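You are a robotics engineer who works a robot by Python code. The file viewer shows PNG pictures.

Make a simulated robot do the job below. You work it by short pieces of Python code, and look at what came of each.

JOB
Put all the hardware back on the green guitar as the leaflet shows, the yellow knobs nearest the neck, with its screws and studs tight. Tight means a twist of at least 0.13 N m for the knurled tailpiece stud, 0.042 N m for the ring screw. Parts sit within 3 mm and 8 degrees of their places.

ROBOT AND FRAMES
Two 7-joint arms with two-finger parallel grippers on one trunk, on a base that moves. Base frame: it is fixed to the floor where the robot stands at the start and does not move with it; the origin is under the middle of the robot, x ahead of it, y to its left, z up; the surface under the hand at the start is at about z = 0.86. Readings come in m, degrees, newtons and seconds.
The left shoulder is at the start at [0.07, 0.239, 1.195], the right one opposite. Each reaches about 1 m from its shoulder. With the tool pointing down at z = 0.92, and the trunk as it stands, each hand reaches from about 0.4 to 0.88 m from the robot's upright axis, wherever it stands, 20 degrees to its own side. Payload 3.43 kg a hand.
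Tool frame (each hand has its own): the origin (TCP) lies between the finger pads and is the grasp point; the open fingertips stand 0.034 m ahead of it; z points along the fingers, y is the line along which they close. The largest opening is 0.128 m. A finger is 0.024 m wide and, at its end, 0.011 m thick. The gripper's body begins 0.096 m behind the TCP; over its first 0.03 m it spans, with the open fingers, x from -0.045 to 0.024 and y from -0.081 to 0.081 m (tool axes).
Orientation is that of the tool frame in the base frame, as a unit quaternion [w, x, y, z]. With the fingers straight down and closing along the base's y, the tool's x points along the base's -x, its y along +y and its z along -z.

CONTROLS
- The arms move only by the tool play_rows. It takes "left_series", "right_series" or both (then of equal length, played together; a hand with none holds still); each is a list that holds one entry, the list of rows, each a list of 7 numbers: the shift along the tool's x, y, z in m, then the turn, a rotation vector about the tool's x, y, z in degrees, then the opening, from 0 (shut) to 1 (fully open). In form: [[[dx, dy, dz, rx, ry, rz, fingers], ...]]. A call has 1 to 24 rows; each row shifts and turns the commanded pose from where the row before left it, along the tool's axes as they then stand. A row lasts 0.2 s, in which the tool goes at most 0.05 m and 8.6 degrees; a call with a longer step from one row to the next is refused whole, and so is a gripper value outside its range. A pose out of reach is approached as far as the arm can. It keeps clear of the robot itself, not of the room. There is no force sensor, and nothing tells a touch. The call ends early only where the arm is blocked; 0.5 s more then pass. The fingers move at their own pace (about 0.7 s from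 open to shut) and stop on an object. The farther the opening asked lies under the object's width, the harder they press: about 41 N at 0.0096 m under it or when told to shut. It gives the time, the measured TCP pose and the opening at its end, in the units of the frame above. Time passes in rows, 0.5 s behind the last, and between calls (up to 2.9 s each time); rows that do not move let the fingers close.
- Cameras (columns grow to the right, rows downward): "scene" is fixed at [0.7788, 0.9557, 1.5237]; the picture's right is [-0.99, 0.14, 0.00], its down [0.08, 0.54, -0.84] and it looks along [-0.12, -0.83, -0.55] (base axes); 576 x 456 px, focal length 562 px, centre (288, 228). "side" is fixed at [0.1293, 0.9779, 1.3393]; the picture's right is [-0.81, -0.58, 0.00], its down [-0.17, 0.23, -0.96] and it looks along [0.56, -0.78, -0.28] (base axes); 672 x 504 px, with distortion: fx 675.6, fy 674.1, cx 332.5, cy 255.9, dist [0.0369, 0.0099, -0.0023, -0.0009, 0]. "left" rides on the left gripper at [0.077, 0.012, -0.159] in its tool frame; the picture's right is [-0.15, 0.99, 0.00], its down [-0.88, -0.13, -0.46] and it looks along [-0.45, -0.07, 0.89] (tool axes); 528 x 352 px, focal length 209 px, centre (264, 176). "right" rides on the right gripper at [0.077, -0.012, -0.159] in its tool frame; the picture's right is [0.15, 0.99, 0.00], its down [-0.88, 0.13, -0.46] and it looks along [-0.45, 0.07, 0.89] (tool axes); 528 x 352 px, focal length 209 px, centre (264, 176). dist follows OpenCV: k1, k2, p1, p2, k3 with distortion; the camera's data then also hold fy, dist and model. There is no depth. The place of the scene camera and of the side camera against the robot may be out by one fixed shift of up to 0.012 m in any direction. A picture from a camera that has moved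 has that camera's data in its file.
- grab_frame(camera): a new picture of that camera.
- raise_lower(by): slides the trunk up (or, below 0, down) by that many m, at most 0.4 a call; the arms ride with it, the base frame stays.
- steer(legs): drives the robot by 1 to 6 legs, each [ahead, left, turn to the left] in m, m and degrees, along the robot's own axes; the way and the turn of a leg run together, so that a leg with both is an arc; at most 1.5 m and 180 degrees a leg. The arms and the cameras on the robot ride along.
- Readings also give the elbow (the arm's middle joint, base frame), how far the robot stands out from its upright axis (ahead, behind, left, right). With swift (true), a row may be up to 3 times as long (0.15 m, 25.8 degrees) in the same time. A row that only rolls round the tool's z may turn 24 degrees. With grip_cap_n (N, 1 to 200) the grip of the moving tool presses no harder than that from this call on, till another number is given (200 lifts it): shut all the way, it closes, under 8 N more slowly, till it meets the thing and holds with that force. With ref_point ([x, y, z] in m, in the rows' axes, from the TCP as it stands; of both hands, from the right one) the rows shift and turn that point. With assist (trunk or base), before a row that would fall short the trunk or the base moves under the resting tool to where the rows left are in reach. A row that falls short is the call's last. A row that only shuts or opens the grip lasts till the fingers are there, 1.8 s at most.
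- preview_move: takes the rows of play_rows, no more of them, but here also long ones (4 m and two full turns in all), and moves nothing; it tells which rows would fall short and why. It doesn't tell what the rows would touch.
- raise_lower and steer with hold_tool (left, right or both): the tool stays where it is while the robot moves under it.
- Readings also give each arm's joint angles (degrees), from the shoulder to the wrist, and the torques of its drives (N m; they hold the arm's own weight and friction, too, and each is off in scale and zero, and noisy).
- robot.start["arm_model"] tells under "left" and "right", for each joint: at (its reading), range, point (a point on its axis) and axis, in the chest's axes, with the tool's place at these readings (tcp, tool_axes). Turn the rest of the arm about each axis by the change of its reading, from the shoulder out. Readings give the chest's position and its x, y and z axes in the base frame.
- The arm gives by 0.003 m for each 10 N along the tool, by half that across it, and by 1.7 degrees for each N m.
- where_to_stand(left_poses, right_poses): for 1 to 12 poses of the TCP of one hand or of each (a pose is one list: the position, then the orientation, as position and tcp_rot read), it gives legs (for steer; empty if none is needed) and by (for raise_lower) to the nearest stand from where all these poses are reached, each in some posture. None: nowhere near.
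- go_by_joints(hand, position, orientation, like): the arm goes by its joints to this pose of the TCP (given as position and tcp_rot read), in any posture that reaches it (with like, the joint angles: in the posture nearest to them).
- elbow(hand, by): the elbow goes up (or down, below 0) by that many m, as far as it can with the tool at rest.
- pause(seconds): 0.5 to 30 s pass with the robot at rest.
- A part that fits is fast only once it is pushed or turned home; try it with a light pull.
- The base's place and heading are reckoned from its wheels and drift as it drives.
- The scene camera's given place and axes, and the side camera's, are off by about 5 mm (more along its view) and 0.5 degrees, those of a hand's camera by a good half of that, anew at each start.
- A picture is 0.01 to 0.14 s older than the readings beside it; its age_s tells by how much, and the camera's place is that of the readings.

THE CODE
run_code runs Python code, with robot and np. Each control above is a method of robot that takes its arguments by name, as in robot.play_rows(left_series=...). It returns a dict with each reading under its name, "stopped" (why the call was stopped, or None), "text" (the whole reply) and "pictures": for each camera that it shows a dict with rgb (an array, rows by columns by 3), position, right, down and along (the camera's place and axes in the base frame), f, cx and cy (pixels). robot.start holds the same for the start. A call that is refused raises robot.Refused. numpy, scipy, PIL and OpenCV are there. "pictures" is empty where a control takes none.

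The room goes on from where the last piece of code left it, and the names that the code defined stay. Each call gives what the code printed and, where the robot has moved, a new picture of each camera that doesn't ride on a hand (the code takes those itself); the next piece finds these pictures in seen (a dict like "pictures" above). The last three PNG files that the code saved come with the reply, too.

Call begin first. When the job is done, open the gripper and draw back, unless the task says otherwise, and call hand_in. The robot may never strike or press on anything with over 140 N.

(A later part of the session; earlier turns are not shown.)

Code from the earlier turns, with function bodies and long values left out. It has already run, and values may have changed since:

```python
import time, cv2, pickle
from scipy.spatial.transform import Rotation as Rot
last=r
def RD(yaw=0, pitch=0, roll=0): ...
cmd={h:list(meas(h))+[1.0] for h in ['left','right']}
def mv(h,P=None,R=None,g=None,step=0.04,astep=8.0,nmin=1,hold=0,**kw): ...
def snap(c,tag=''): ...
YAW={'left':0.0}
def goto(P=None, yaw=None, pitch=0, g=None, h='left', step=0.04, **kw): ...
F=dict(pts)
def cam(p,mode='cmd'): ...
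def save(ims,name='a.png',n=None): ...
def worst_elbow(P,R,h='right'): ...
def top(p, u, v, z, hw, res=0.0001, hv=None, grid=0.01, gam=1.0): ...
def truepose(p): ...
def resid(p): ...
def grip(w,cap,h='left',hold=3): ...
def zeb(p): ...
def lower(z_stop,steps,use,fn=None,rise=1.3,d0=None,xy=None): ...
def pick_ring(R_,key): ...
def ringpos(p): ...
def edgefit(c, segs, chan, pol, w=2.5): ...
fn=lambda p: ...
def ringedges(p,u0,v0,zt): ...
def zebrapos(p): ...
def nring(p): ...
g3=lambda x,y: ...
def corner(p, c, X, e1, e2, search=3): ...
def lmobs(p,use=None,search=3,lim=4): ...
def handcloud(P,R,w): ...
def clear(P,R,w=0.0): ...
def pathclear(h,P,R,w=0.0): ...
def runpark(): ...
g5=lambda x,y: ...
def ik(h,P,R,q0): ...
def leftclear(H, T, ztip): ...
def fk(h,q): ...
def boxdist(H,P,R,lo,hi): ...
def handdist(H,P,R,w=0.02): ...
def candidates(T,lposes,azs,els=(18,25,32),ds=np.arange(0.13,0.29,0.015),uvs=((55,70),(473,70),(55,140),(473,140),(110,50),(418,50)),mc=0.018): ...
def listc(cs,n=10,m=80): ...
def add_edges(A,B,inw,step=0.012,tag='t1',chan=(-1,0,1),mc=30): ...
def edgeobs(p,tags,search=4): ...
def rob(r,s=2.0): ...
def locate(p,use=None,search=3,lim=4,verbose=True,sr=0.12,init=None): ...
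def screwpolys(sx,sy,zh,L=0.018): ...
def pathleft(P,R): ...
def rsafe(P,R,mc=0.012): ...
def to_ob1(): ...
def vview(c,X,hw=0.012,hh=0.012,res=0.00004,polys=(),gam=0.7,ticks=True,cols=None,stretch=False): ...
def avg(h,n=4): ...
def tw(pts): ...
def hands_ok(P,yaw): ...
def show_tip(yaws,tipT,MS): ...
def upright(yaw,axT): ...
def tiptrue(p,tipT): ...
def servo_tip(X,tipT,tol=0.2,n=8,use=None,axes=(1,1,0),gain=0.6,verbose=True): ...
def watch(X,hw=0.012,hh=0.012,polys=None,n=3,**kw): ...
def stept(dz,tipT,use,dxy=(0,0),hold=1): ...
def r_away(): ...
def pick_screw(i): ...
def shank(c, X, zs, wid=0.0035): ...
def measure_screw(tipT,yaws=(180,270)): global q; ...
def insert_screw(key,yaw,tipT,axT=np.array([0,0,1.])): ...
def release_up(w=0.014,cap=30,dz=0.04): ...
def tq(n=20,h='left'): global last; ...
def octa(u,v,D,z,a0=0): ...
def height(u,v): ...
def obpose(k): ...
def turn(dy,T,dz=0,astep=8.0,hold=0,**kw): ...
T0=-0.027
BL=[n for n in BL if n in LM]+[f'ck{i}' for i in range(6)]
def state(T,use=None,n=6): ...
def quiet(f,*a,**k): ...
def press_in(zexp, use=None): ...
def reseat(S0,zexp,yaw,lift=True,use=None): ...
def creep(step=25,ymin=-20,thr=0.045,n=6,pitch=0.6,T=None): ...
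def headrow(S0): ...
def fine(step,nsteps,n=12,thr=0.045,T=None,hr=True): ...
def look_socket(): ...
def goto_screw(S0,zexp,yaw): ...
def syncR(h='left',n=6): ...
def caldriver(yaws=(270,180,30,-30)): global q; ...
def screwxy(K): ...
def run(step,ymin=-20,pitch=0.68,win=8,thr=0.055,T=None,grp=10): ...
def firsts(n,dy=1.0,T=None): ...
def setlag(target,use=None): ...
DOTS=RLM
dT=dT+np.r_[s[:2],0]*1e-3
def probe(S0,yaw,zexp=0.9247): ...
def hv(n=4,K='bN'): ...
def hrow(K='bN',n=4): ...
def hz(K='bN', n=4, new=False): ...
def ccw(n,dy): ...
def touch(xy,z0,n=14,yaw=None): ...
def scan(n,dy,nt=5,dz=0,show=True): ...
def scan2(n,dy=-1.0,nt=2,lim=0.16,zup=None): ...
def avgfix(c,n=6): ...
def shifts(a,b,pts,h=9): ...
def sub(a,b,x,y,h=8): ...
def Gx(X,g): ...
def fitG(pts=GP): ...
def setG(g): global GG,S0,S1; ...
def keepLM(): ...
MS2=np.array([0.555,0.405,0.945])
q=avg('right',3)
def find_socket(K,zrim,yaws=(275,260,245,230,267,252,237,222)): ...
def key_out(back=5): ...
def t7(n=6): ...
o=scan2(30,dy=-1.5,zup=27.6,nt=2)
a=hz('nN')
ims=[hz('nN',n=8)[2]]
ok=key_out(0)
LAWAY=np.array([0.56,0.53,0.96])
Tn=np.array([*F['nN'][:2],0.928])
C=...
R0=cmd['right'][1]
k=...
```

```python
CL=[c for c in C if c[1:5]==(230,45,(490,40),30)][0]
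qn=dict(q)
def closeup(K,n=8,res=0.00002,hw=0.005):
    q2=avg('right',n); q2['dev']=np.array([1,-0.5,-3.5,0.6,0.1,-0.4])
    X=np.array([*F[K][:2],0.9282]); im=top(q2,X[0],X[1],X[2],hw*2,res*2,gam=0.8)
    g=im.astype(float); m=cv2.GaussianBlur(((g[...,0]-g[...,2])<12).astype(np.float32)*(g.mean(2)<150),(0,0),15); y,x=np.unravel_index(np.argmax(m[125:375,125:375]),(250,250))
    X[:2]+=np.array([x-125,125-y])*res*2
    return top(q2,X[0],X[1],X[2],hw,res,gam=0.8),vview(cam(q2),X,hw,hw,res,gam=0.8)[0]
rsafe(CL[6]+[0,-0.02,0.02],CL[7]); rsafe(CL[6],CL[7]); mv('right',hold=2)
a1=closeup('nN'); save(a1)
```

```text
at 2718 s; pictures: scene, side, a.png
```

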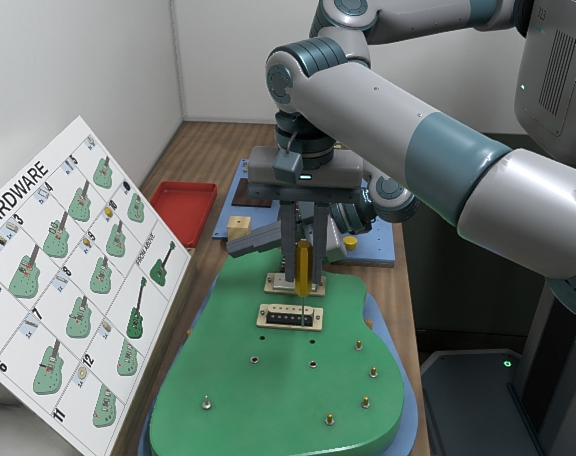

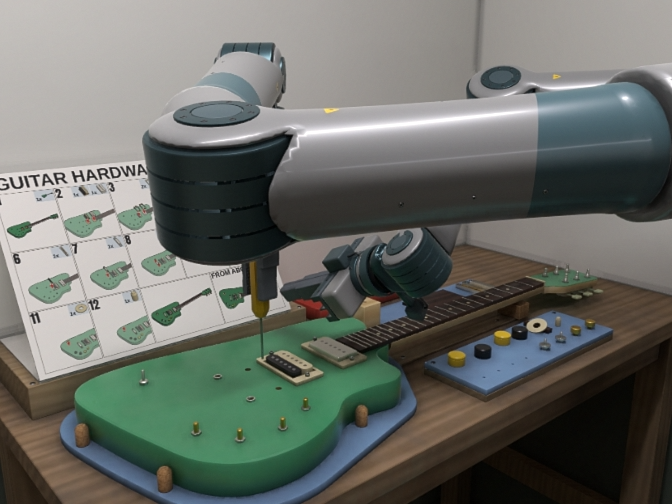

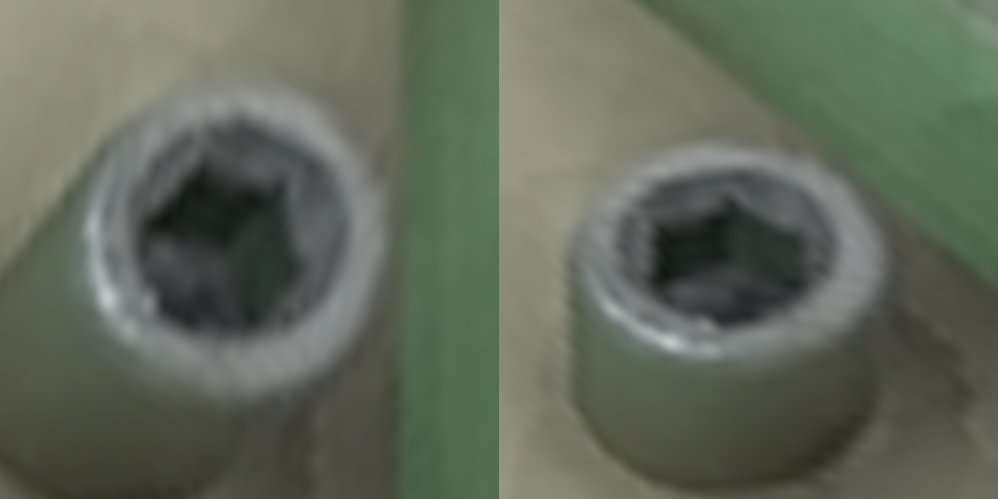

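```python
def r_back(K='nN'):
    rsafe(CL[6]+[0,-0.02,0.02],CL[7]); rsafe(*obpose(K))
def r_close():
    mv('left',cmd['left'][0]+[0,0,max(0,0.955-(cmd['left'][0]+cmd['left'][1]@dT)[2])],step=0.008); goto(LAWAY-RD(270)@dT,270)
    rsafe(CL[6]+[0,-0.02,0.02],CL[7]); rsafe(CL[6],CL[7]); mv('right',hold=2)
def over_screw(K,yaw):
    P=np.array([*F[K][:2],0.945])-RD(yaw)@dT; assert hands_ok(P,yaw)>0.012; goto(P,yaw)
r_back(); over_screw('nN',258)
p=touch((0.5392,0.3924),0.930,yaw=258)
o=scan2(19,dy=-2,zup=27.6,nt=0); print(o[:,6].mean())
ok=key_out(7); assert ok
r_close(); a2=closeup('nN'); save([a1[0],a2[0]])
```

```text
[0.5393 0.3926 0.925 ] [(27.4, -0.2), (26.2, -0.6), (25.0, -1.0), (25.0, -0.2), (25.1, 0.7), (25.0, 1.4), (25.0, 2.2)]
yaw 256.0 z 25.1 lag   0.9  -0.4   2.3 rz  0.72 first -0.043 tq -0.043 
yaw 254.0 z 24.8 lag   0.9  -0.4   2.0 rz  0.72 first  0.007 tq  0.007 
yaw 252.0 z 24.8 lag   1.0  -0.5   2.0 rz  0.71 first -0.003 tq -0.003 
yaw 250.0 z 24.8 lag   0.9  -0.5   2.0 rz  0.74 first -0.093 tq -0.093 
yaw 248.0 z 24.9 lag   0.9  -0.5   2.1 rz  0.76 first -0.113 tq -0.113 
yaw 246.0 z 24.6 lag   0.9  -0.5   1.8 rz  0.74 first  0.017 tq  0.017 
yaw 244.0 z 24.8 lag   0.9  -0.5   2.0 rz  0.71 first -0.053 tq -0.053 
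yaw 242.0 z 24.9 lag   0.9  -0.5   2.1 rz  0.79 first -0.083 tq -0.083 
yaw 240.0 z 25.0 lag   0.8  -0.5   2.2 rz  0.77 first -0.033 tq -0.033 
yaw 238.0 z 25.0 lag   0.9  -0.5   2.2 rz  0.49 first -0.083 tq -0.083 
yaw 236.0 z 25.4 lag   1.0  -0.6   2.6 rz  0.58 first -0.073 tq -0.073 
yaw 234.0 z 25.1 lag   0.8  -0.5   2.3 rz  0.49 first -0.013 tq -0.013 
yaw 232.0 z 24.7 lag   0.8  -0.4   1.9 rz  0.54 first -0.063 tq -0.063 
yaw 230.0 z 25.0 lag   0.9  -0.5   2.2 rz  0.60 first -0.043 tq -0.043 
yaw 228.0 z 24.8 lag   0.9  -0.5   2.0 rz  0.66 first -0.023 tq -0.023 
yaw 226.0 z 25.1 lag   0.9  -0.5   2.3 rz  0.71 first -0.103 tq -0.103 
yaw 224.0 z 24.8 lag   1.0  -0.6   2.0 rz  0.76 first -0.063 tq -0.063 
yaw 222.0 z 25.0 lag   1.0  -0.6   2.2 rz  0.66 first -0.133 tq -0.133 
yaw 220.0 z 24.9 lag   1.0  -0.6   2.1 rz  0.79 first -0.033 tq -0.033 
-0.054052631578947366
yaw 220 tip [0.5393 0.3924 0.9249] lag [ 1.  -0.6  2.1] rz 0.79 tq -0.033 w 0.0227
(np.float64(25.1), np.float64(-0.4)) (np.float64(25.0), np.float64(-1.4)) (np.float64(25.1), np.float64(-2.3)) stuck
Traceback (most recent call last):
  File "code138", line 11, in <module>
    ok=key_out(7); assert ok
                          ^^
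AssertionError
at 2747 s; pictures: scene, side
```

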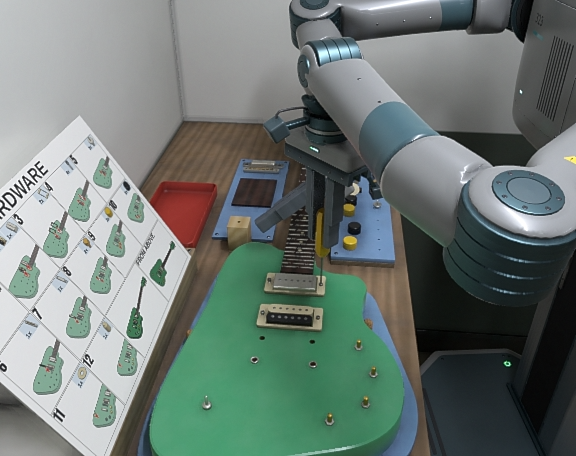

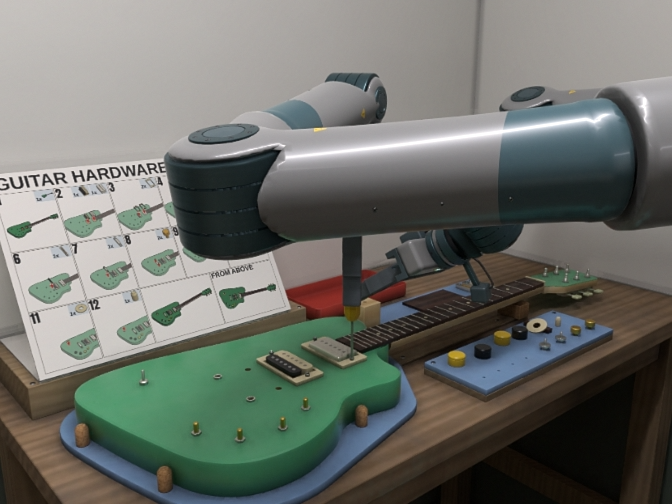

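```python
for k in range(3):
    p=stept(0.8,dT,BL)
    if p['tip'][2]>0.9275: break
if p['tip'][2]>0.9275:
    ok=key_out(0); r_close(); a2=closeup('nN'); save([a1[0],a2[0]])
```

```text
tip [0.5393 0.3924 0.9252] lag [ 0.95 -0.54 -3.  ] w 0.0227
tip [0.5394 0.3923 0.9255] lag [ 1.   -0.58 -3.54] w 0.0227
tip [0.5394 0.3923 0.9258] lag [ 1.02 -0.61 -4.06] w 0.0227
at 2749 s; pictures: scene, side
```

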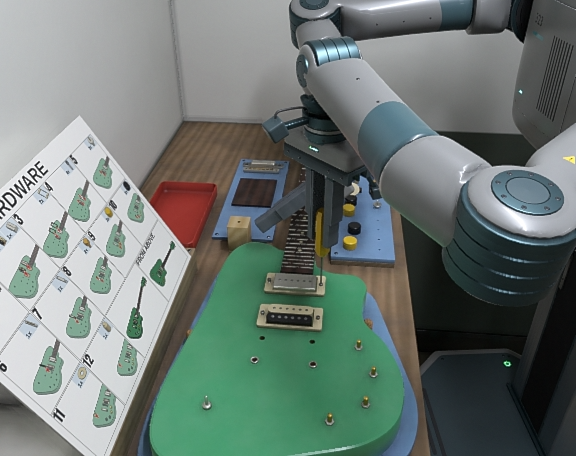

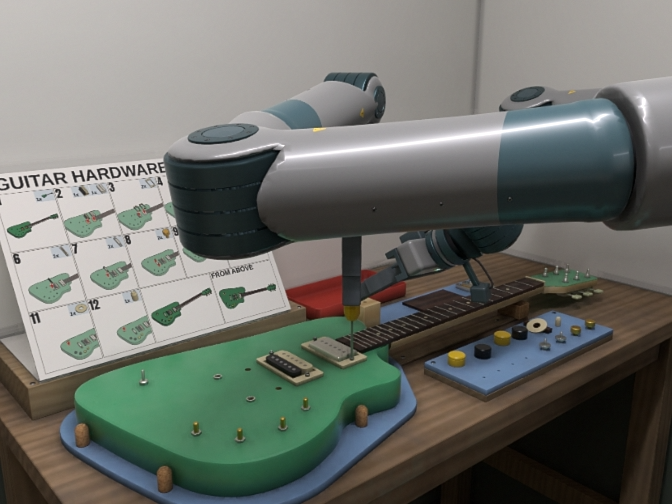

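```python
for dy in (-1.5,1.5,-2,2,-3,3,-4,4):
    turn(dy,dT,hold=1,tol=0.02); p=state(dT,n=1)
    if p['tip'][2]>0.9285: break
if p['tip'][2]>0.928:
    ok=key_out(0); r_close(); a2=closeup('nN'); save([a1[0],a2[0]])
```

```text
yaw 226 tip [0.5392 0.3925 0.9257] lag [ 0.8 -0.4 -4.1] rz 0.64 tq -0.043 w 0.0227
yaw 227 tip [0.5391 0.3929 0.929 ] lag [ 0.7 -0.  -0.8] rz 0.24 tq -0.013 w 0.0227
yaw 227 tip [0.5391 0.3929 0.9291] lag [ 0.7 -0.  -0.7] rz 0.23 tq -0.013 w 0.0227
(np.float64(29.5), np.float64(-1.3)) (np.float64(31.3), np.float64(-0.6)) (np.float64(31.7), np.float64(-1.1)) (np.float64(32.5), np.float64(-1.3)) (np.float64(33.4), np.float64(-1.4))
at 2759 s; pictures: scene, side, a.png
```

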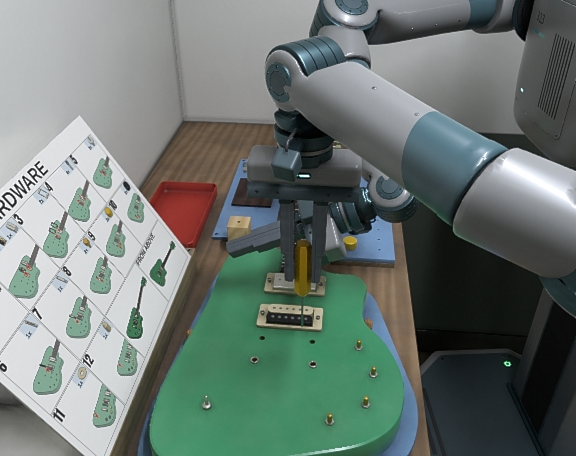

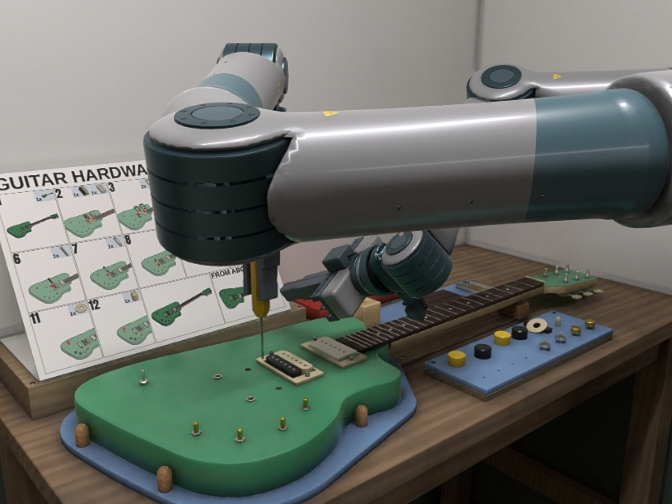

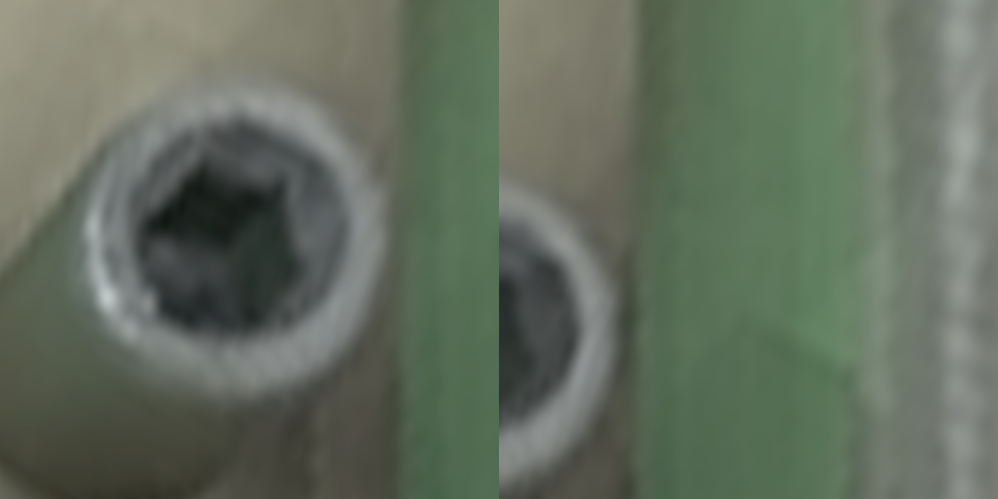

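```python
def closeup(K,n=8,res=0.00002,hw=0.006,off=(0,0)):
    q2=avg('right',n); q2['dev']=np.array([1,-0.5,-3.5,0.6,0.1,-0.4])
    X=np.array([*(F[K][:2]+np.array(off)*1e-3),0.9282])
    return top(q2,X[0],X[1],X[2],hw,res,gam=0.8),vview(cam(q2),X,hw,hw,res,gam=0.8)[0]
a2=closeup('nN'); save([a1[0],a2[0]])
```

```text
at 2759 s; pictures: a.png
```

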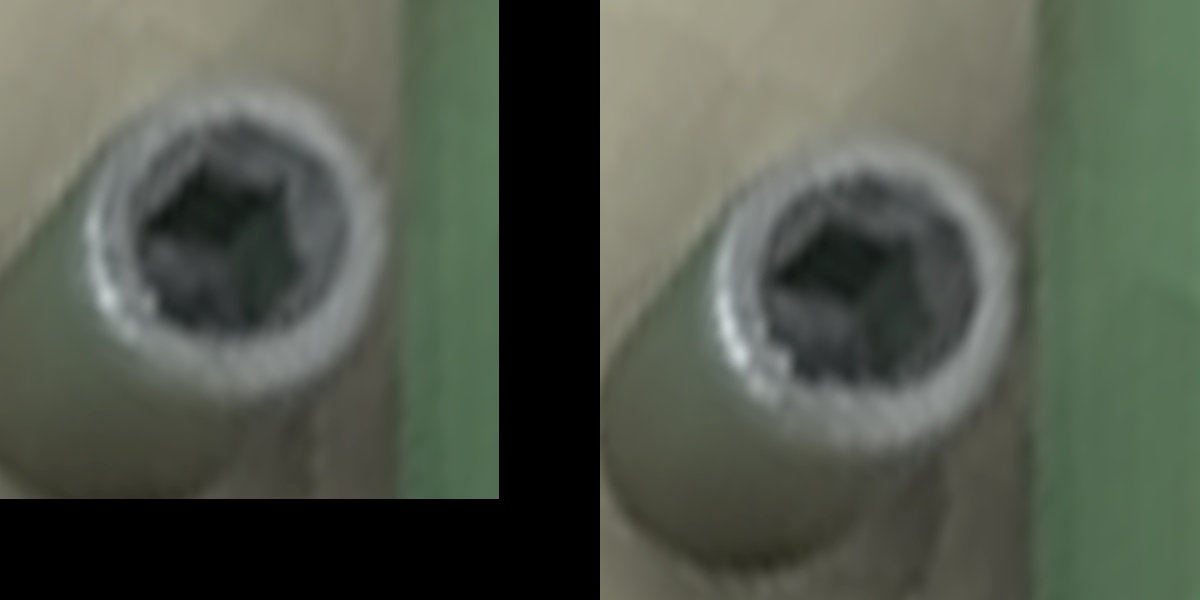

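```python
def key_out(back=0,ztop=0.933):
    p=snap('left'); quiet(locate,p,use=BL,verbose=False,init=state.d); state.d=p['dev'].copy(); d=(tiptrue(p,dT)-cmd['left'][0]-cmd['left'][1]@dT)[2]*1000-0.5
    if d>0: mv('left',cmd['left'][0]+[0,0,d*1e-3],step=0.003,tol=0.02)
    if back: turn(back,dT,hold=1)
    w=0
    for k in range(30):
        p=quiet(stept,1.0,dT,BL); print('%.1f/%.1f'%(p['tip'][2]*1000-900,p['lag'][2]),end=' ')
        while p['lag'][2]<-2.0 and p['tip'][2]<ztop-0.003:
            w+=1
            if w>5: print('stuck'); return False
            turn(-1.5*w,dT,hold=1); turn(1.5*w,dT,hold=1); p=quiet(stept,0,dT,BL); print('w %.1f/%.1f'%(p['tip'][2]*1000-900,p['lag'][2]),end=' ')
        if p['tip'][2]>ztop: print(); return True
    return False
def firm(L=12.5,n=40,dy=-3.0,zup=27.6):
    for l in (5,9,L): setlag(l)
    o=[]
    for i in range(n):
        turn(dy,dT,check=False,tol=0.025); f=last['left_joint torques'][6]-T0+0.028
        p=snap('left'); quiet(locate,p,use=BL,verbose=False,init=state.d)
        if p['ok']: state.d=p['dev'].copy()
        t=tiptrue(p,dT); lag=(t-cmd['left'][0]-cmd['left'][1]@dT)*1000; o.append((YAW['left'],t[2]*1000-900,lag[2],f))
        if len(o)>=5 and np.mean([x[3] for x in o[-5:]])<-0.17: print('twist limit'); break
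    o=np.array(o); k=len(o)//5*5; print(o[:k].reshape(-1,5,4).mean(1).round(3)); print('twist',o[:,3].mean().round(3),'+-',(o[:,3].std()/np.sqrt(len(o))).round(3)); return o
r_back(); over_screw('nN',263)
p=touch((0.5392,0.3925),0.930,yaw=263)
if p['tip'][2]<0.9265:
    o=firm(); ok=key_out()
```

```text
[0.5394 0.3924 0.9248] [(28.1, 0.5), (26.7, -0.1), (26.1, 0.1), (24.8, -0.4), (24.7, 0.3), (24.8, 1.2), (24.8, 2.0)]
[[254.     24.715  12.442  -0.081]
 [239.     24.489  12.216  -0.039]
 [224.     24.67   12.398  -0.143]
 [209.     24.744  12.471  -0.137]
 [194.     25.041  12.768  -0.085]
 [179.     24.686  12.414  -0.095]
 [164.     23.953  11.68   -0.131]
 [149.     24.097  11.824  -0.131]]
twist -0.105 +- 0.008
25.2/0.5 25.2/-0.5 23.6/-3.0 w 24.4/-2.2 w 24.5/-2.2 w 24.6/-2.1 w 24.6/-2.1 w 24.9/-1.8 25.0/-2.7 stuck
at 2812 s; pictures: scene, side
```

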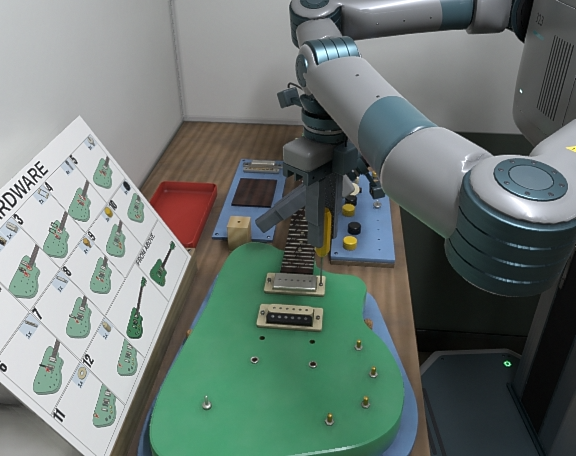

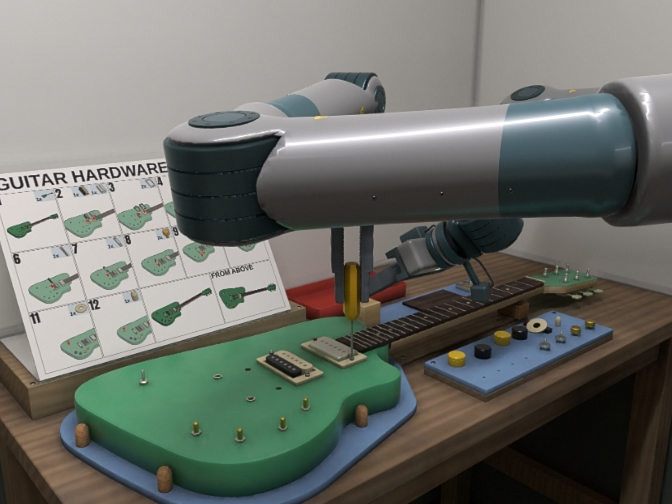

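```python
def key_out(ztop=0.933):
    p=snap('left'); quiet(locate,p,use=BL,verbose=False,init=state.d); state.d=p['dev'].copy(); d=(tiptrue(p,dT)-cmd['left'][0]-cmd['left'][1]@dT)[2]*1000-0.5
    if d>0: mv('left',cmd['left'][0]+[0,0,d*1e-3],step=0.003,tol=0.02)
    w=0
    for k in range(30):
        p=quiet(stept,1.0 if d>-1.5 or k else 0,dT,BL); print('%.1f/%.1f'%(p['tip'][2]*1000-900,p['lag'][2]),end=' ')
        while p['lag'][2]<-1.9 and p['tip'][2]<ztop-0.003:
            w+=1
            if w>16 or YAW['left']<-20: print('stuck'); return False
            turn(-4,dT,hold=1); p=quiet(stept,0,dT,BL); print('w%.0f %.1f/%.1f'%(YAW['left'],p['tip'][2]*1000-900,p['lag'][2]),end=' ')
        if p['tip'][2]>ztop: print(); return True
    return False
ok=key_out()
if ok: r_close(); a3=closeup('nN'); save([a2[0],a3[0]])
```

```text
25.0/-2.6 w139 27.4/-0.3 27.3/-1.4 28.2/-1.4 30.0/-0.7 30.6/-1.1 31.5/-1.2 32.9/-0.8 34.1/-0.6
at 2826 s; pictures: scene, side, a.png
```

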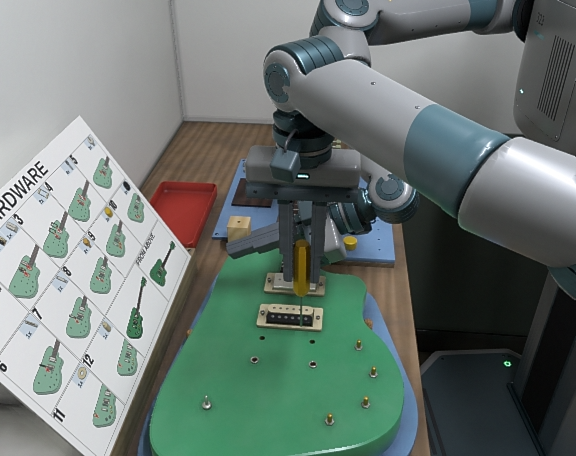

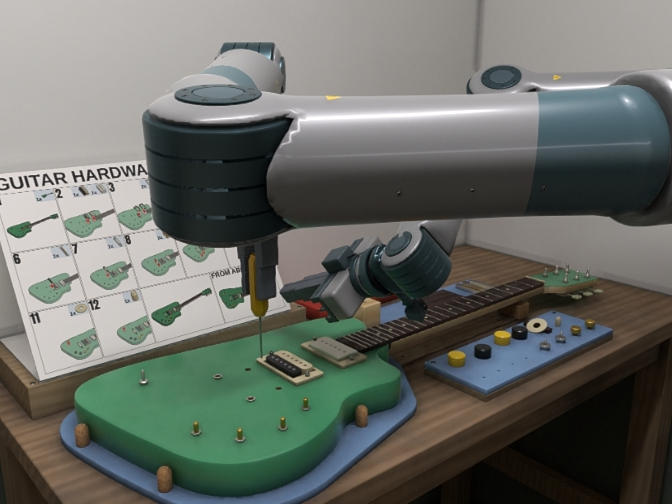

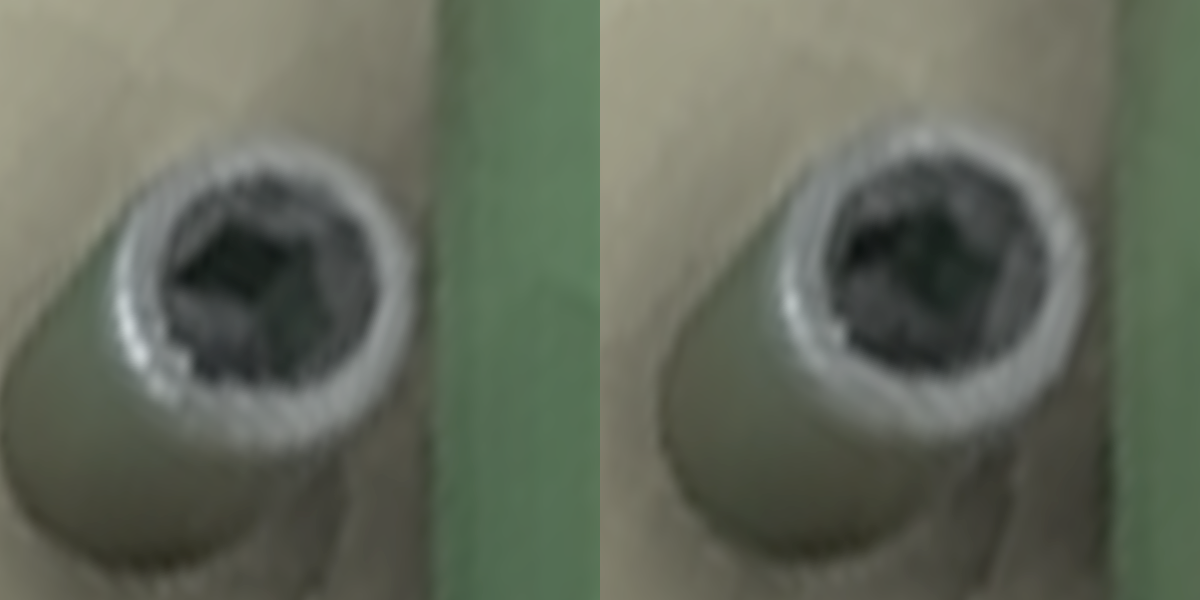

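```python
def shank2(c,X):
    im,v=vview(c,X+[0,0,0.005],0.005,0.006,0.00004,gam=1.0); g=im.astype(float)[...,0]; W=g.shape[1]; cs=[]
    for r in g:
        l,rr=r[20:60].mean(),r[-60:-20].mean(); mid=r[W//2-12:W//2+12].mean()
        if min(l,rr)<140 or mid>min(l,rr)-50: continue
        a=W//2
        while a>0 and r[a]<(l+mid)/2: a-=1
        b=W//2
        while b<W-1 and r[b]<(rr+mid)/2: b+=1
        if 60<b-a<100: cs.append(((a+b)/2+.5-W/2)*0.04)
    return (np.median(cs) if len(cs)>8 else np.nan),len(cs),v['right'],im
def caldriver2(yaws=(270,180,60,-20)):
    global q
    A=[];B=[];ims=[]; q=avg('right',3); quiet(locate,q,use=DOTS,search=4,lim=6,sr=0.2,init=[1.1,-0.6,-4,0.7,0.2,-0.4])
    for yaw in yaws:
        P=MS2-RD(yaw)@dT; assert hands_ok(P,yaw)>0.012
        goto(P,yaw); mv('left',hold=2); pl=avg('left',3); quiet(locate,pl,use=BL); q2=avg('right',3); q2['dev']=q['dev']
        Pl,Rl=truepose(pl); X=Pl+Rl@dT; o,n,rt,im=shank2(cam(q2),X); print(yaw,np.round(o,2),n,end='; '); ims.append(im)
        if n>8: A.append(np.r_[(Rl.T@rt)[:2],1]); B.append(o)
    s=np.linalg.lstsq(np.array(A),np.array(B),rcond=None)[0]; print('corr',s.round(2),(np.array(A)@s-B).round(2)); save(ims); return s
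r_back(); g=fitG(); s=caldriver2(); print(F)
```

```text
G [ 0.424  0.481 -0.225] n 16 res 0.088
270 -0.06 46; 180 -0.15 96; 60 0.08 86; -20 0.64 90; corr [-0.34 -0.12  0.08] [ 0.19 -0.12  0.14 -0.2 ]
{'bF': array([0.6239, 0.4721, 0.9183]), 'bN': array([0.539 , 0.4724, 0.9183]), 'nF': array([0.6234, 0.3923, 0.9181]), 'nN': array([0.5387, 0.3926, 0.9183]), 'pF': array([0.6185, 0.5159, 0.9183]), 'pN': array([0.5447, 0.5162, 0.9184]), 'sF': array([0.6227, 0.5617, 0.9215]), 'sN': array([0.5409, 0.5621, 0.9213])}
at 2843 s; pictures: scene, side, a.png
```

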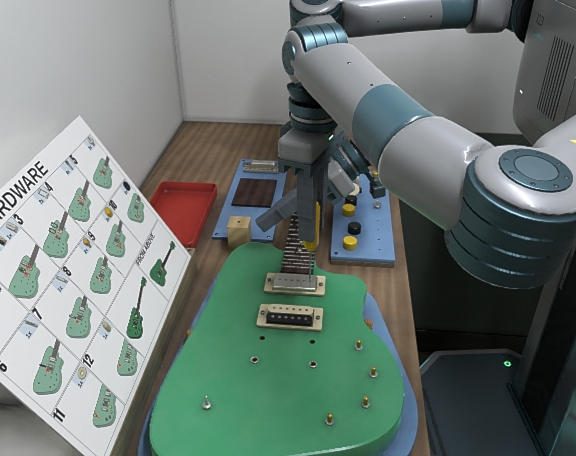

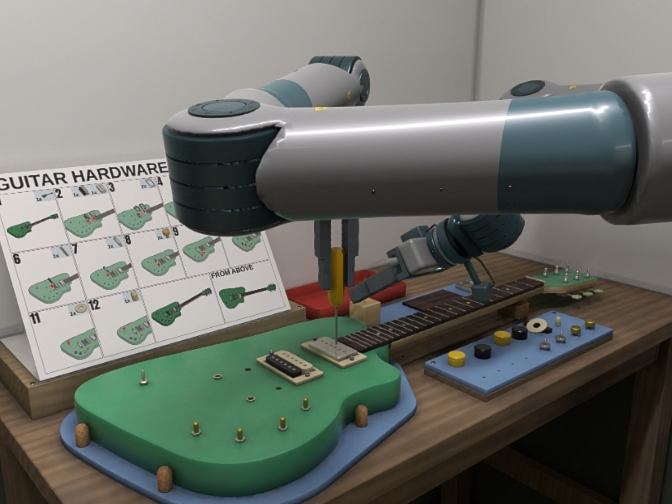

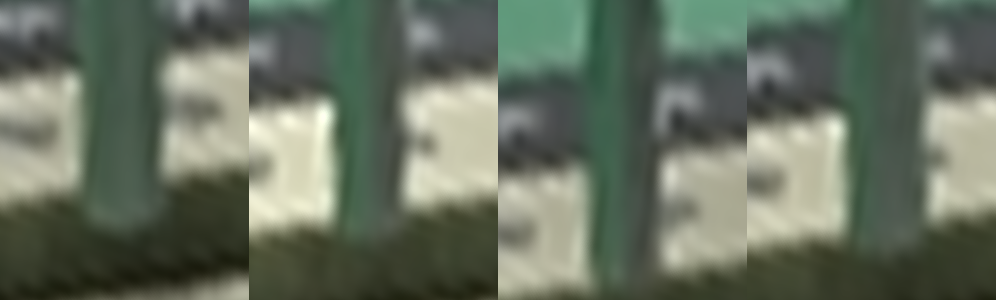

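```python
dT[:2]+=0.7*s[:2]*1e-3; dT[2]=0.1210; print(dT)
def over_screw(K,yaw):
    c=cmd['left'][0]+cmd['left'][1]@dT
    if c[2]<0.942: mv('left',cmd['left'][0]+[0,0,0.945-c[2]],step=0.006)
    P=np.array([*F[K][:2],0.945])-RD(yaw)@dT; assert hands_ok(P,yaw)>0.012; goto(P,yaw)
over_screw('bN',272)
p=touch(F['bN'][:2]+[0.0002,0],0.931,yaw=272)
if p['tip'][2]<0.9268:
    o=firm(L=10,n=35); ok=key_out()
```

```text
[-0.0004 -0.0003  0.121 ]
[0.5392 0.4722 0.9258] [(29.5, 0.9), (28.2, 0.4), (27.9, 0.9), (27.1, 0.9), (25.8, 0.4), (25.7, 1.1), (25.8, 2.0)]
[[263.     25.523   9.88   -0.033]
 [248.     25.377   9.734  -0.059]
 [233.     25.417   9.774  -0.085]
 [218.     25.483   9.84   -0.083]
 [203.     25.41    9.767  -0.061]
 [188.     25.663  10.019  -0.063]
 [173.     25.549   9.905  -0.069]]
twist -0.065 +- 0.007
28.0/1.6 28.0/0.7 28.8/0.4 29.9/0.5 30.8/0.4 31.5/0.1 32.4/0.0 34.5/1.2
at 2890 s; pictures: scene, side
```

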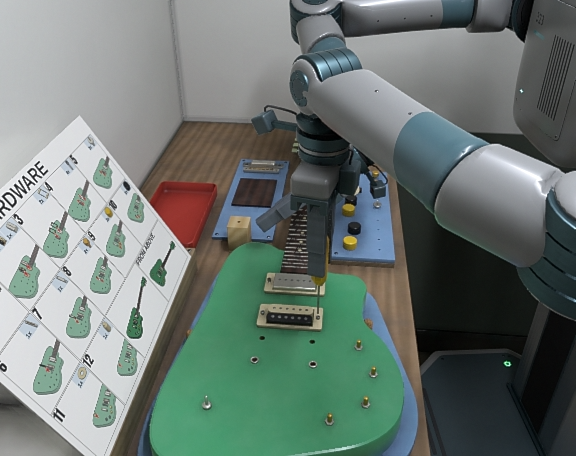

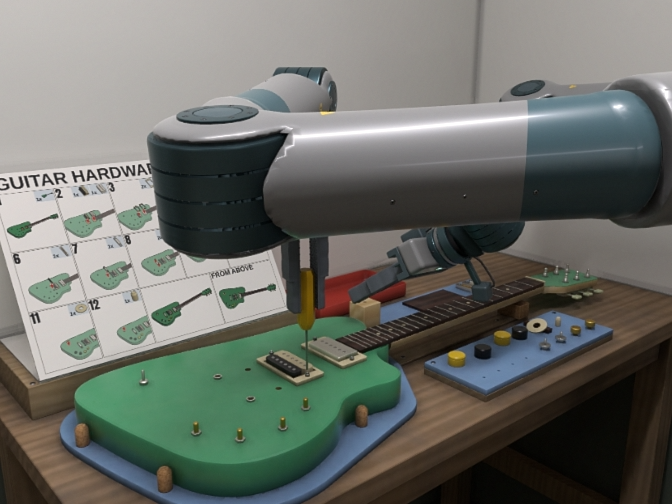

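```python
def stroke(K,zexp,y0=280,y1=-15,lag=3.5):
    over=np.array([*screwxy(K)[:2],max(zexp+0.007,0.934)])
    mv('left',over-cmd['left'][1]@dT,step=0.005); turn(y0-YAW['left'],dT)
    p=reseat(screwxy(K),zexp,y0,lift=False); z0=p['tip'][2]
    setlag(lag); zs=[]
    while YAW['left']>y1+1:
        d=min(75,YAW['left']-y1); turn(-d,dT,dz=-0.68*d/360,tol=0.012); p=snap('left'); quiet(locate,p,use=BL,verbose=False,init=state.d); state.d=p['dev'].copy()
        t=tiptrue(p,dT); lg=(t-cmd['left'][0]-cmd['left'][1]@dT)*1000; zs.append((round(YAW['left']),round(float(t[2]*1000-900),1),round(float(lg[2]),1),round(float(last['left_joint torques'][6]-T0),2)))
    print(zs); ok=key_out(ztop=max(zexp+0.0045,0.931)); assert ok
    return z0
print(hands_ok(np.array([*F['bF'][:2],0.93])-RD(280)@dT,280))
over_screw('bF',270)
p=touch(F['bF'][:2]+[0.0002,0.012],0.928,yaw=270); zring=p['tip'][2]
p=touch(F['bF'][:2]+[0.0028,0],0.934,yaw=270); print('head above ring',p['tip'][2]-zring)
z0=stroke('bF',p['tip'][2]-0.0028)
```

```text
0.07072039234925963
[0.6237 0.4832 0.9242] [(26.3, -0.1), (26.3, 0.7), (24.8, -0.0), (24.3, 0.3), (24.2, 1.0), (24.2, 1.8), (24.2, 2.6)]
[0.6264 0.4722 0.9308] [(34.0, 0.8), (32.7, 0.3), (32.3, 0.7), (30.8, 0.0), (30.8, 0.8), (30.8, 1.6), (30.8, 2.4)]
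head above ring 0.00660000619371659
seated [0.6239 0.472  0.9283] [-0.8 -0.8  2. ] turned 10
[(195, 27.7, 3.0, -0.04), (120, 27.5, 3.0, -0.05), (45, 27.6, 3.2, 0.05), (-15, 27.3, 3.0, -0.05)]
27.3/-0.6 27.7/-1.2 29.4/-0.4 29.5/-1.3 31.2/-0.7 31.6/-1.2 32.3/-1.5 34.1/-0.7
at 2933 s; pictures: scene, side
```

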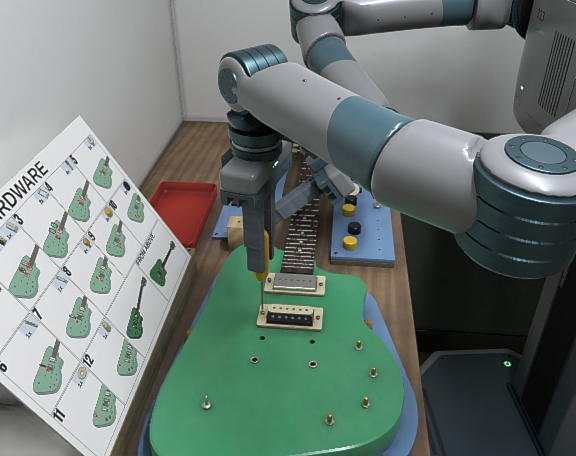

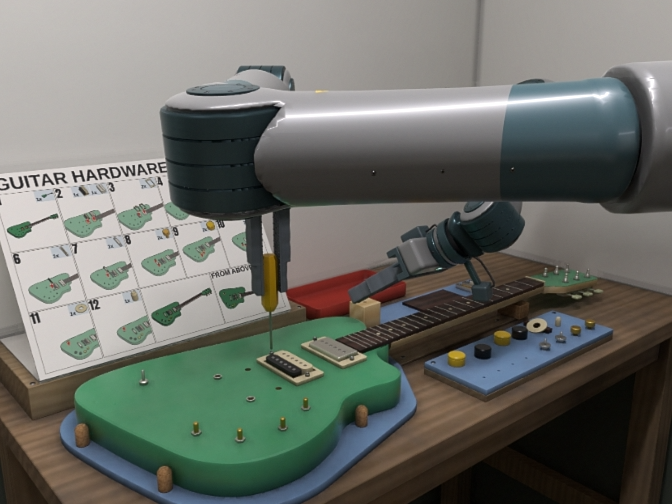

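```python
for z in (0.9274,0.9269,0.9263,0.9258):
    stroke('bF',z,y0=283,y1=-20)
over_screw('bF',270); p=touch(F['bF'][:2]+[0.0028,0],0.932,yaw=270); print('head above ring',p['tip'][2]-zring)
```

```text
seated [0.6239 0.4721 0.9279] [-0.1 -0.1  2.2] turned 10
[(198, 27.1, 2.8, -0.01), (123, 27.0, 2.8, -0.06), (48, 26.8, 2.8, -0.13), (-20, 26.7, 2.8, -0.07)]
26.8/-0.5 26.8/-1.4 26.8/-2.4 w-24 27.2/-2.0 stuck
Traceback (most recent call last):
  File "code147", line 2, in <module>
    stroke('bF',z,y0=283,y1=-20)
    ~~~~~~^^^^^^^^^^^^^^^^^^^^^^
  File "code146", line 9, in stroke
    print(zs); ok=key_out(ztop=max(zexp+0.0045,0.931)); assert ok
                                                               ^^
AssertionError
at 2963 s; pictures: scene, side
```

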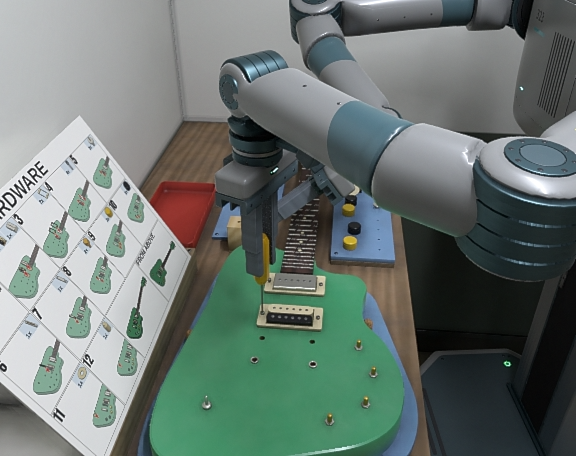

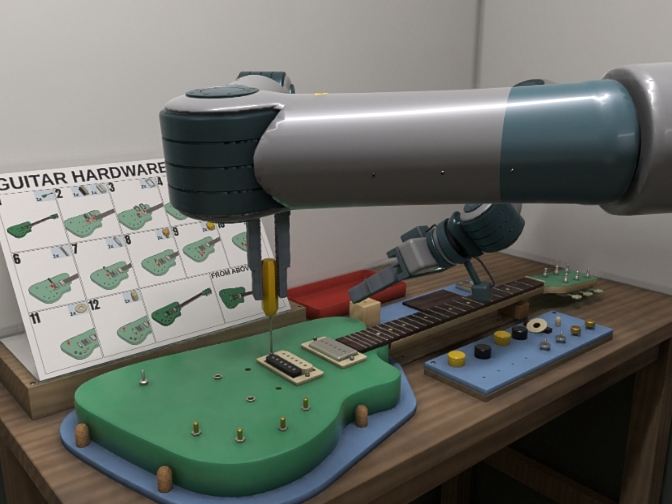

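```python
turn(8,dT,hold=1); ok=key_out(0.932); print(ok)
def stroke(K,zexp,y0=282,y1=-20,lag=3.5):
    over=np.array([*screwxy(K)[:2],max(zexp+0.007,0.934)])
    mv('left',over-cmd['left'][1]@dT,step=0.005); turn(y0-YAW['left'],dT)
    p=reseat(screwxy(K),zexp,y0,lift=False); z0=p['tip'][2]
    setlag(lag); zs=[]
    while YAW['left']>y1+1:
        d=min(75,YAW['left']-y1); turn(-d,dT,dz=-0.68*d/360,tol=0.012); p=snap('left'); quiet(locate,p,use=BL,verbose=False,init=state.d); state.d=p['dev'].copy()
        t=tiptrue(p,dT); lg=(t-cmd['left'][0]-cmd['left'][1]@dT)*1000; zs.append((round(YAW['left']),round(float(t[2]*1000-900),1),round(float(lg[2]),1),round(float(last['left_joint torques'][6]-T0),2)))
    print(zs); turn(7,dT,hold=1); ok=key_out(ztop=max(zexp+0.0045,0.931)); assert ok
    return z0
assert ok
for z in (0.9269,0.9263,0.9258):
    stroke('bF',z)
over_screw('bF',270); p=touch(F['bF'][:2]+[0.0028,0],0.932,yaw=270); print('head above ring',p['tip'][2]-zring)
```

```text
29.3/-0.9 30.2/-1.0 31.7/-0.6 32.5/-0.7 
True
seated [0.6238 0.472  0.9272] [-0.1 -0.1  2. ] turned 10
[(197, 26.4, 2.9, -0.08), (122, 26.3, 2.9, 0.05), (47, 26.1, 2.9, -0.07), (-20, 26.0, 2.8, -0.1)]
26.1/-0.5 26.1/-1.5 26.9/-1.7 30.4/0.7 30.5/-0.2 30.9/-0.8 31.7/-0.9 
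seated [0.6238 0.472  0.9264] [ 0.7 -0.5  1.8] turned 40
[(167, 26.8, 4.0, 0.04), (92, 26.8, 4.1, -0.0), (17, 26.1, 3.6, -0.1), (-20, 25.5, 3.0, 0.03)]
25.7/-0.6 25.7/-1.6 25.7/-2.6 w-17 26.1/-2.1 w-21 26.3/-1.9 stuck
Traceback (most recent call last):
  File "code148", line 14, in <module>
    stroke('bF',z)
    ~~~~~~^^^^^^^^
  File "code148", line 10, in stroke
    print(zs); turn(7,dT,hold=1); ok=key_out(ztop=max(zexp+0.0045,0.931)); assert ok
                                                                                  ^^
AssertionError
at 3029 s; pictures: scene, side
```

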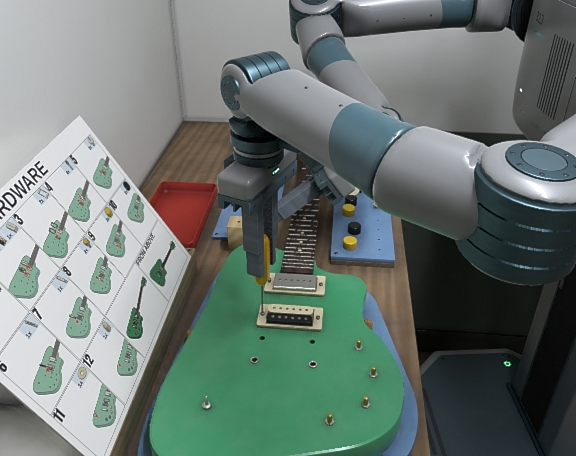

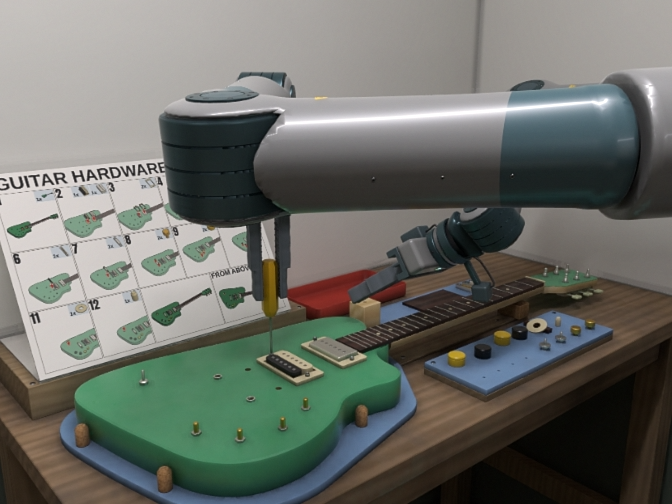

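```python
def key_out(ztop=0.933):
    p=snap('left'); quiet(locate,p,use=BL,verbose=False,init=state.d); state.d=p['dev'].copy(); d=(tiptrue(p,dT)-cmd['left'][0]-cmd['left'][1]@dT)[2]*1000-0.5
    if d>0: mv('left',cmd['left'][0]+[0,0,d*1e-3],step=0.003,tol=0.02)
    w=0
    for k in range(30):
        p=quiet(stept,1.0 if d>-1.5 or k else 0,dT,BL); print('%.1f/%.1f'%(p['tip'][2]*1000-900,p['lag'][2]),end=' ')
        while p['lag'][2]<-2.3 and p['tip'][2]<ztop-0.002:
            w+=1
            if w>16: print('stuck'); return False
            turn(-4 if YAW['left']>-16 else 8,dT,hold=1); p=quiet(stept,0,dT,BL); print('w%.0f %.1f/%.1f'%(YAW['left'],p['tip'][2]*1000-900,p['lag'][2]),end=' ')
        if p['tip'][2]>ztop: print(); return True
    return False
assert key_out(0.931)
stroke('bF',0.9258)
over_screw('bF',270); p=touch(F['bF'][:2]+[0.0028,0],0.932,yaw=270); print('head above ring',p['tip'][2]-zring)
```

```text
26.4/-1.8 26.5/-2.8 w-13 28.9/-0.3 29.4/-0.8 30.5/-0.7 32.3/0.1 
not seated
[(137, 27.6, 4.0, 0.01), (62, 26.2, 2.7, -0.03), (-13, 25.1, 1.7, -0.02), (-20, 25.2, 1.8, -0.05)]
25.3/-0.2 26.7/0.2 27.4/-0.1 28.2/-0.3 29.3/-0.2 30.4/-0.2 31.8/0.3 
[0.6263 0.4721 0.9279] [(29.6, -0.8), (29.4, -0.2), (29.3, 0.5), (27.9, -0.1), (28.0, 0.8), (27.9, 1.5), (27.9, 2.3)]
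head above ring 0.0037263641849493156
at 3085 s; pictures: scene, side
```

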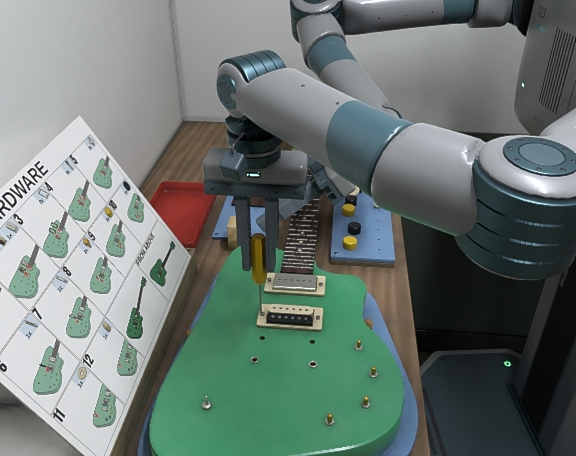

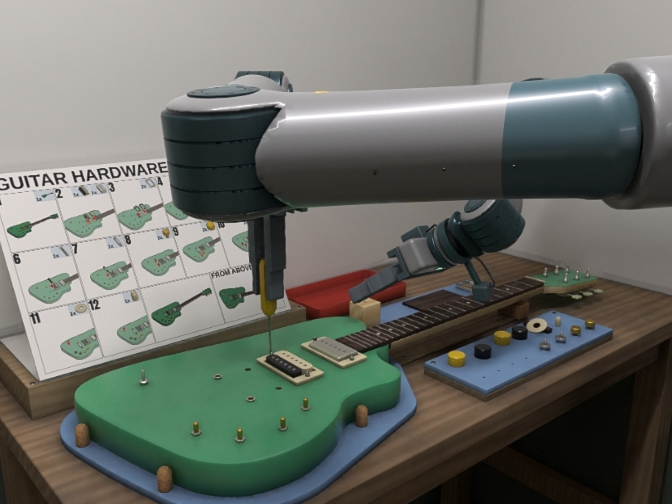

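```python
p=find_socket('bF',0.9279,yaws=(285,270,255,240))
if p is not None:
    o=firm(L=10.5,n=55); ok=key_out()
```

```text
[0.6238 0.4722 0.9259] [(28.4, 0.1), (27.4, -0.1), (26.6, -0.1), (25.9, 0.0), (25.9, 0.8), (26.0, 1.7), (25.9, 2.4)]
in at 285
[[276.     25.634  10.602  -0.025]
 [261.     25.311  10.28   -0.017]
 [246.     24.987   9.956  -0.009]
 [231.     25.082  10.051  -0.025]
 [216.     25.08   10.049  -0.063]
 [201.     24.743   9.712  -0.021]
 [186.     24.386   9.355  -0.039]
 [171.     24.694   9.663  -0.091]
 [156.     25.726  10.695  -0.095]
 [141.     25.928  10.896  -0.037]
 [126.     25.981  10.95   -0.037]]
twist -0.042 +- 0.007
26.1/-0.4 26.6/-0.9 24.2/-4.3 w116 28.4/-0.1 28.9/-0.6 30.3/-0.2 31.2/-0.3 32.4/-0.1 32.0/-1.5 31.6/-2.9 35.0/-0.5
at 3143 s; pictures: scene, side
```

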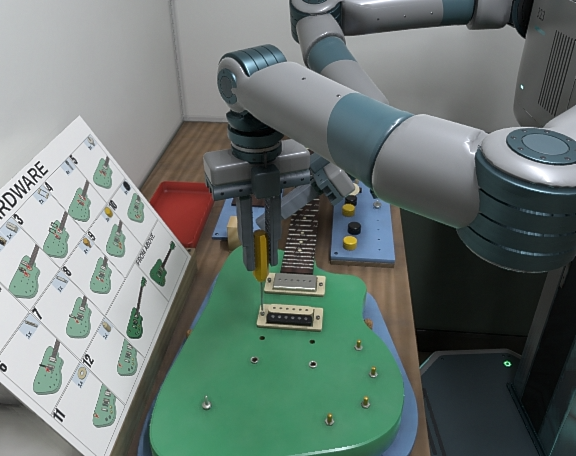

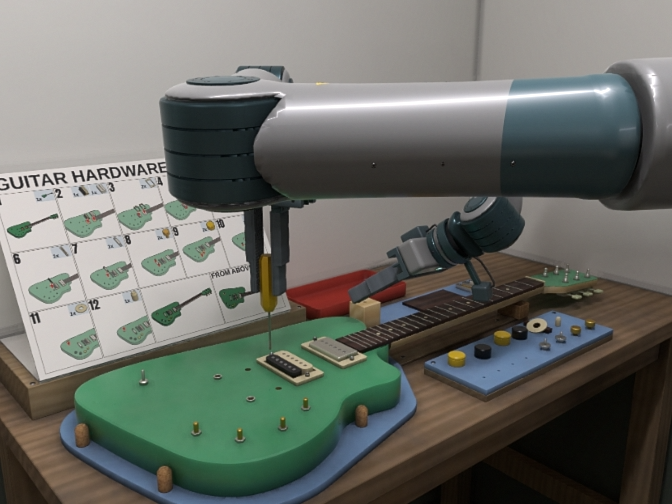

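```python
over_screw('bF',270)
p=find_socket('bF',0.9277,yaws=(270,255,240,285))
if p is not None:
    o=firm(L=10.5,n=40); ok=key_out()
```

```text
[0.624  0.4722 0.9255] [(27.7, -0.4), (27.3, 0.0), (26.9, 0.4), (26.6, 0.9), (26.1, 1.2), (25.5, 1.4), (25.5, 2.2)]
in at 270
[[261.     25.308  10.44   -0.079]
 [246.     24.807   9.938  -0.025]
 [231.     24.902  10.033  -0.029]
 [216.     24.973  10.104  -0.021]
 [201.     24.664   9.795  -0.079]
 [186.     24.31    9.441  -0.037]
 [171.     24.067   9.198  -0.075]
 [156.     25.27   10.402  -0.039]]
twist -0.048 +- 0.009
30.1/0.3 30.7/-0.1 31.7/-0.1 38.2/5.4
at 3191 s; pictures: scene, side
```

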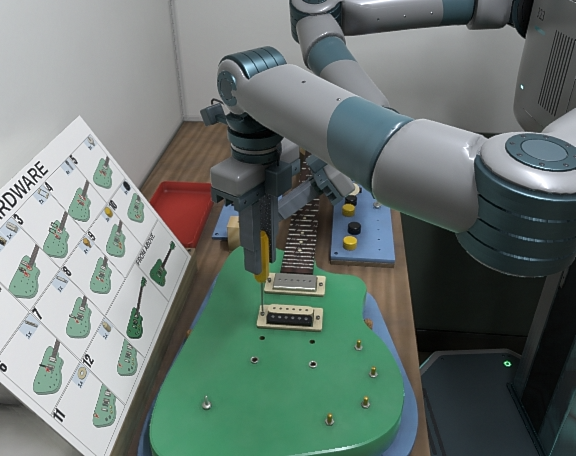

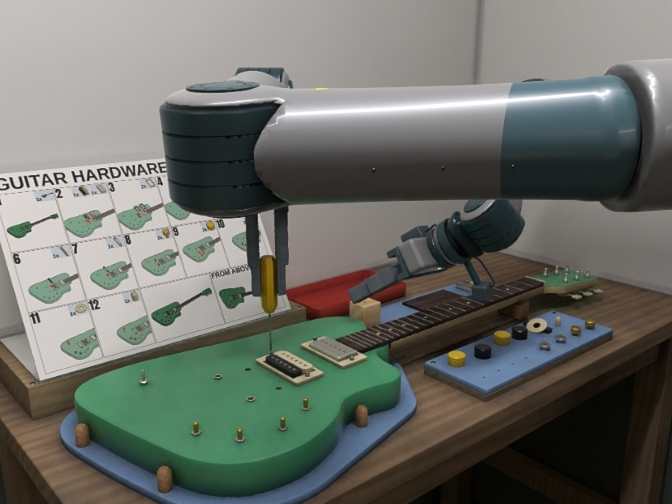

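```python
over_screw('bF',270)
p=find_socket('bF',0.9277,yaws=(272,285,255,240))
if p is not None:
    o=firm(L=13,n=50,dy=-1.7); ok=key_out()
```

```text
[0.6243 0.4722 0.9261] [(29.3, 0.4), (27.5, -0.6), (27.1, -0.2), (26.7, 0.2), (26.4, 0.7), (26.3, 1.4), (26.1, 2.0)]
in at 272
[[266.9    26.017  12.84   -0.105]
 [258.4    25.646  12.469  -0.119]
 [249.9    25.6    12.423  -0.127]
 [241.4    24.95   11.773  -0.077]
 [232.9    25.036  11.859  -0.077]
 [224.4    25.209  12.032  -0.085]
 [215.9    24.869  11.692  -0.115]
 [207.4    24.797  11.62   -0.103]
 [198.9    24.553  11.376  -0.097]
 [190.4    24.386  11.209  -0.109]]
twist -0.101 +- 0.006
24.6/-0.0 24.5/-1.1 24.4/-2.2 24.8/-2.8 w183 24.5/-3.1 w179 24.0/-3.6 w175 23.6/-4.0 w171 27.2/-0.4 26.6/-2.1 26.9/-2.7 w167 28.7/-1.0 29.4/-1.2 30.2/-1.4 29.6/-3.0 w163 31.8/-0.8 32.5/-1.1 31.6/-3.0 34.9/-0.7
at 3253 s; pictures: scene, side
```

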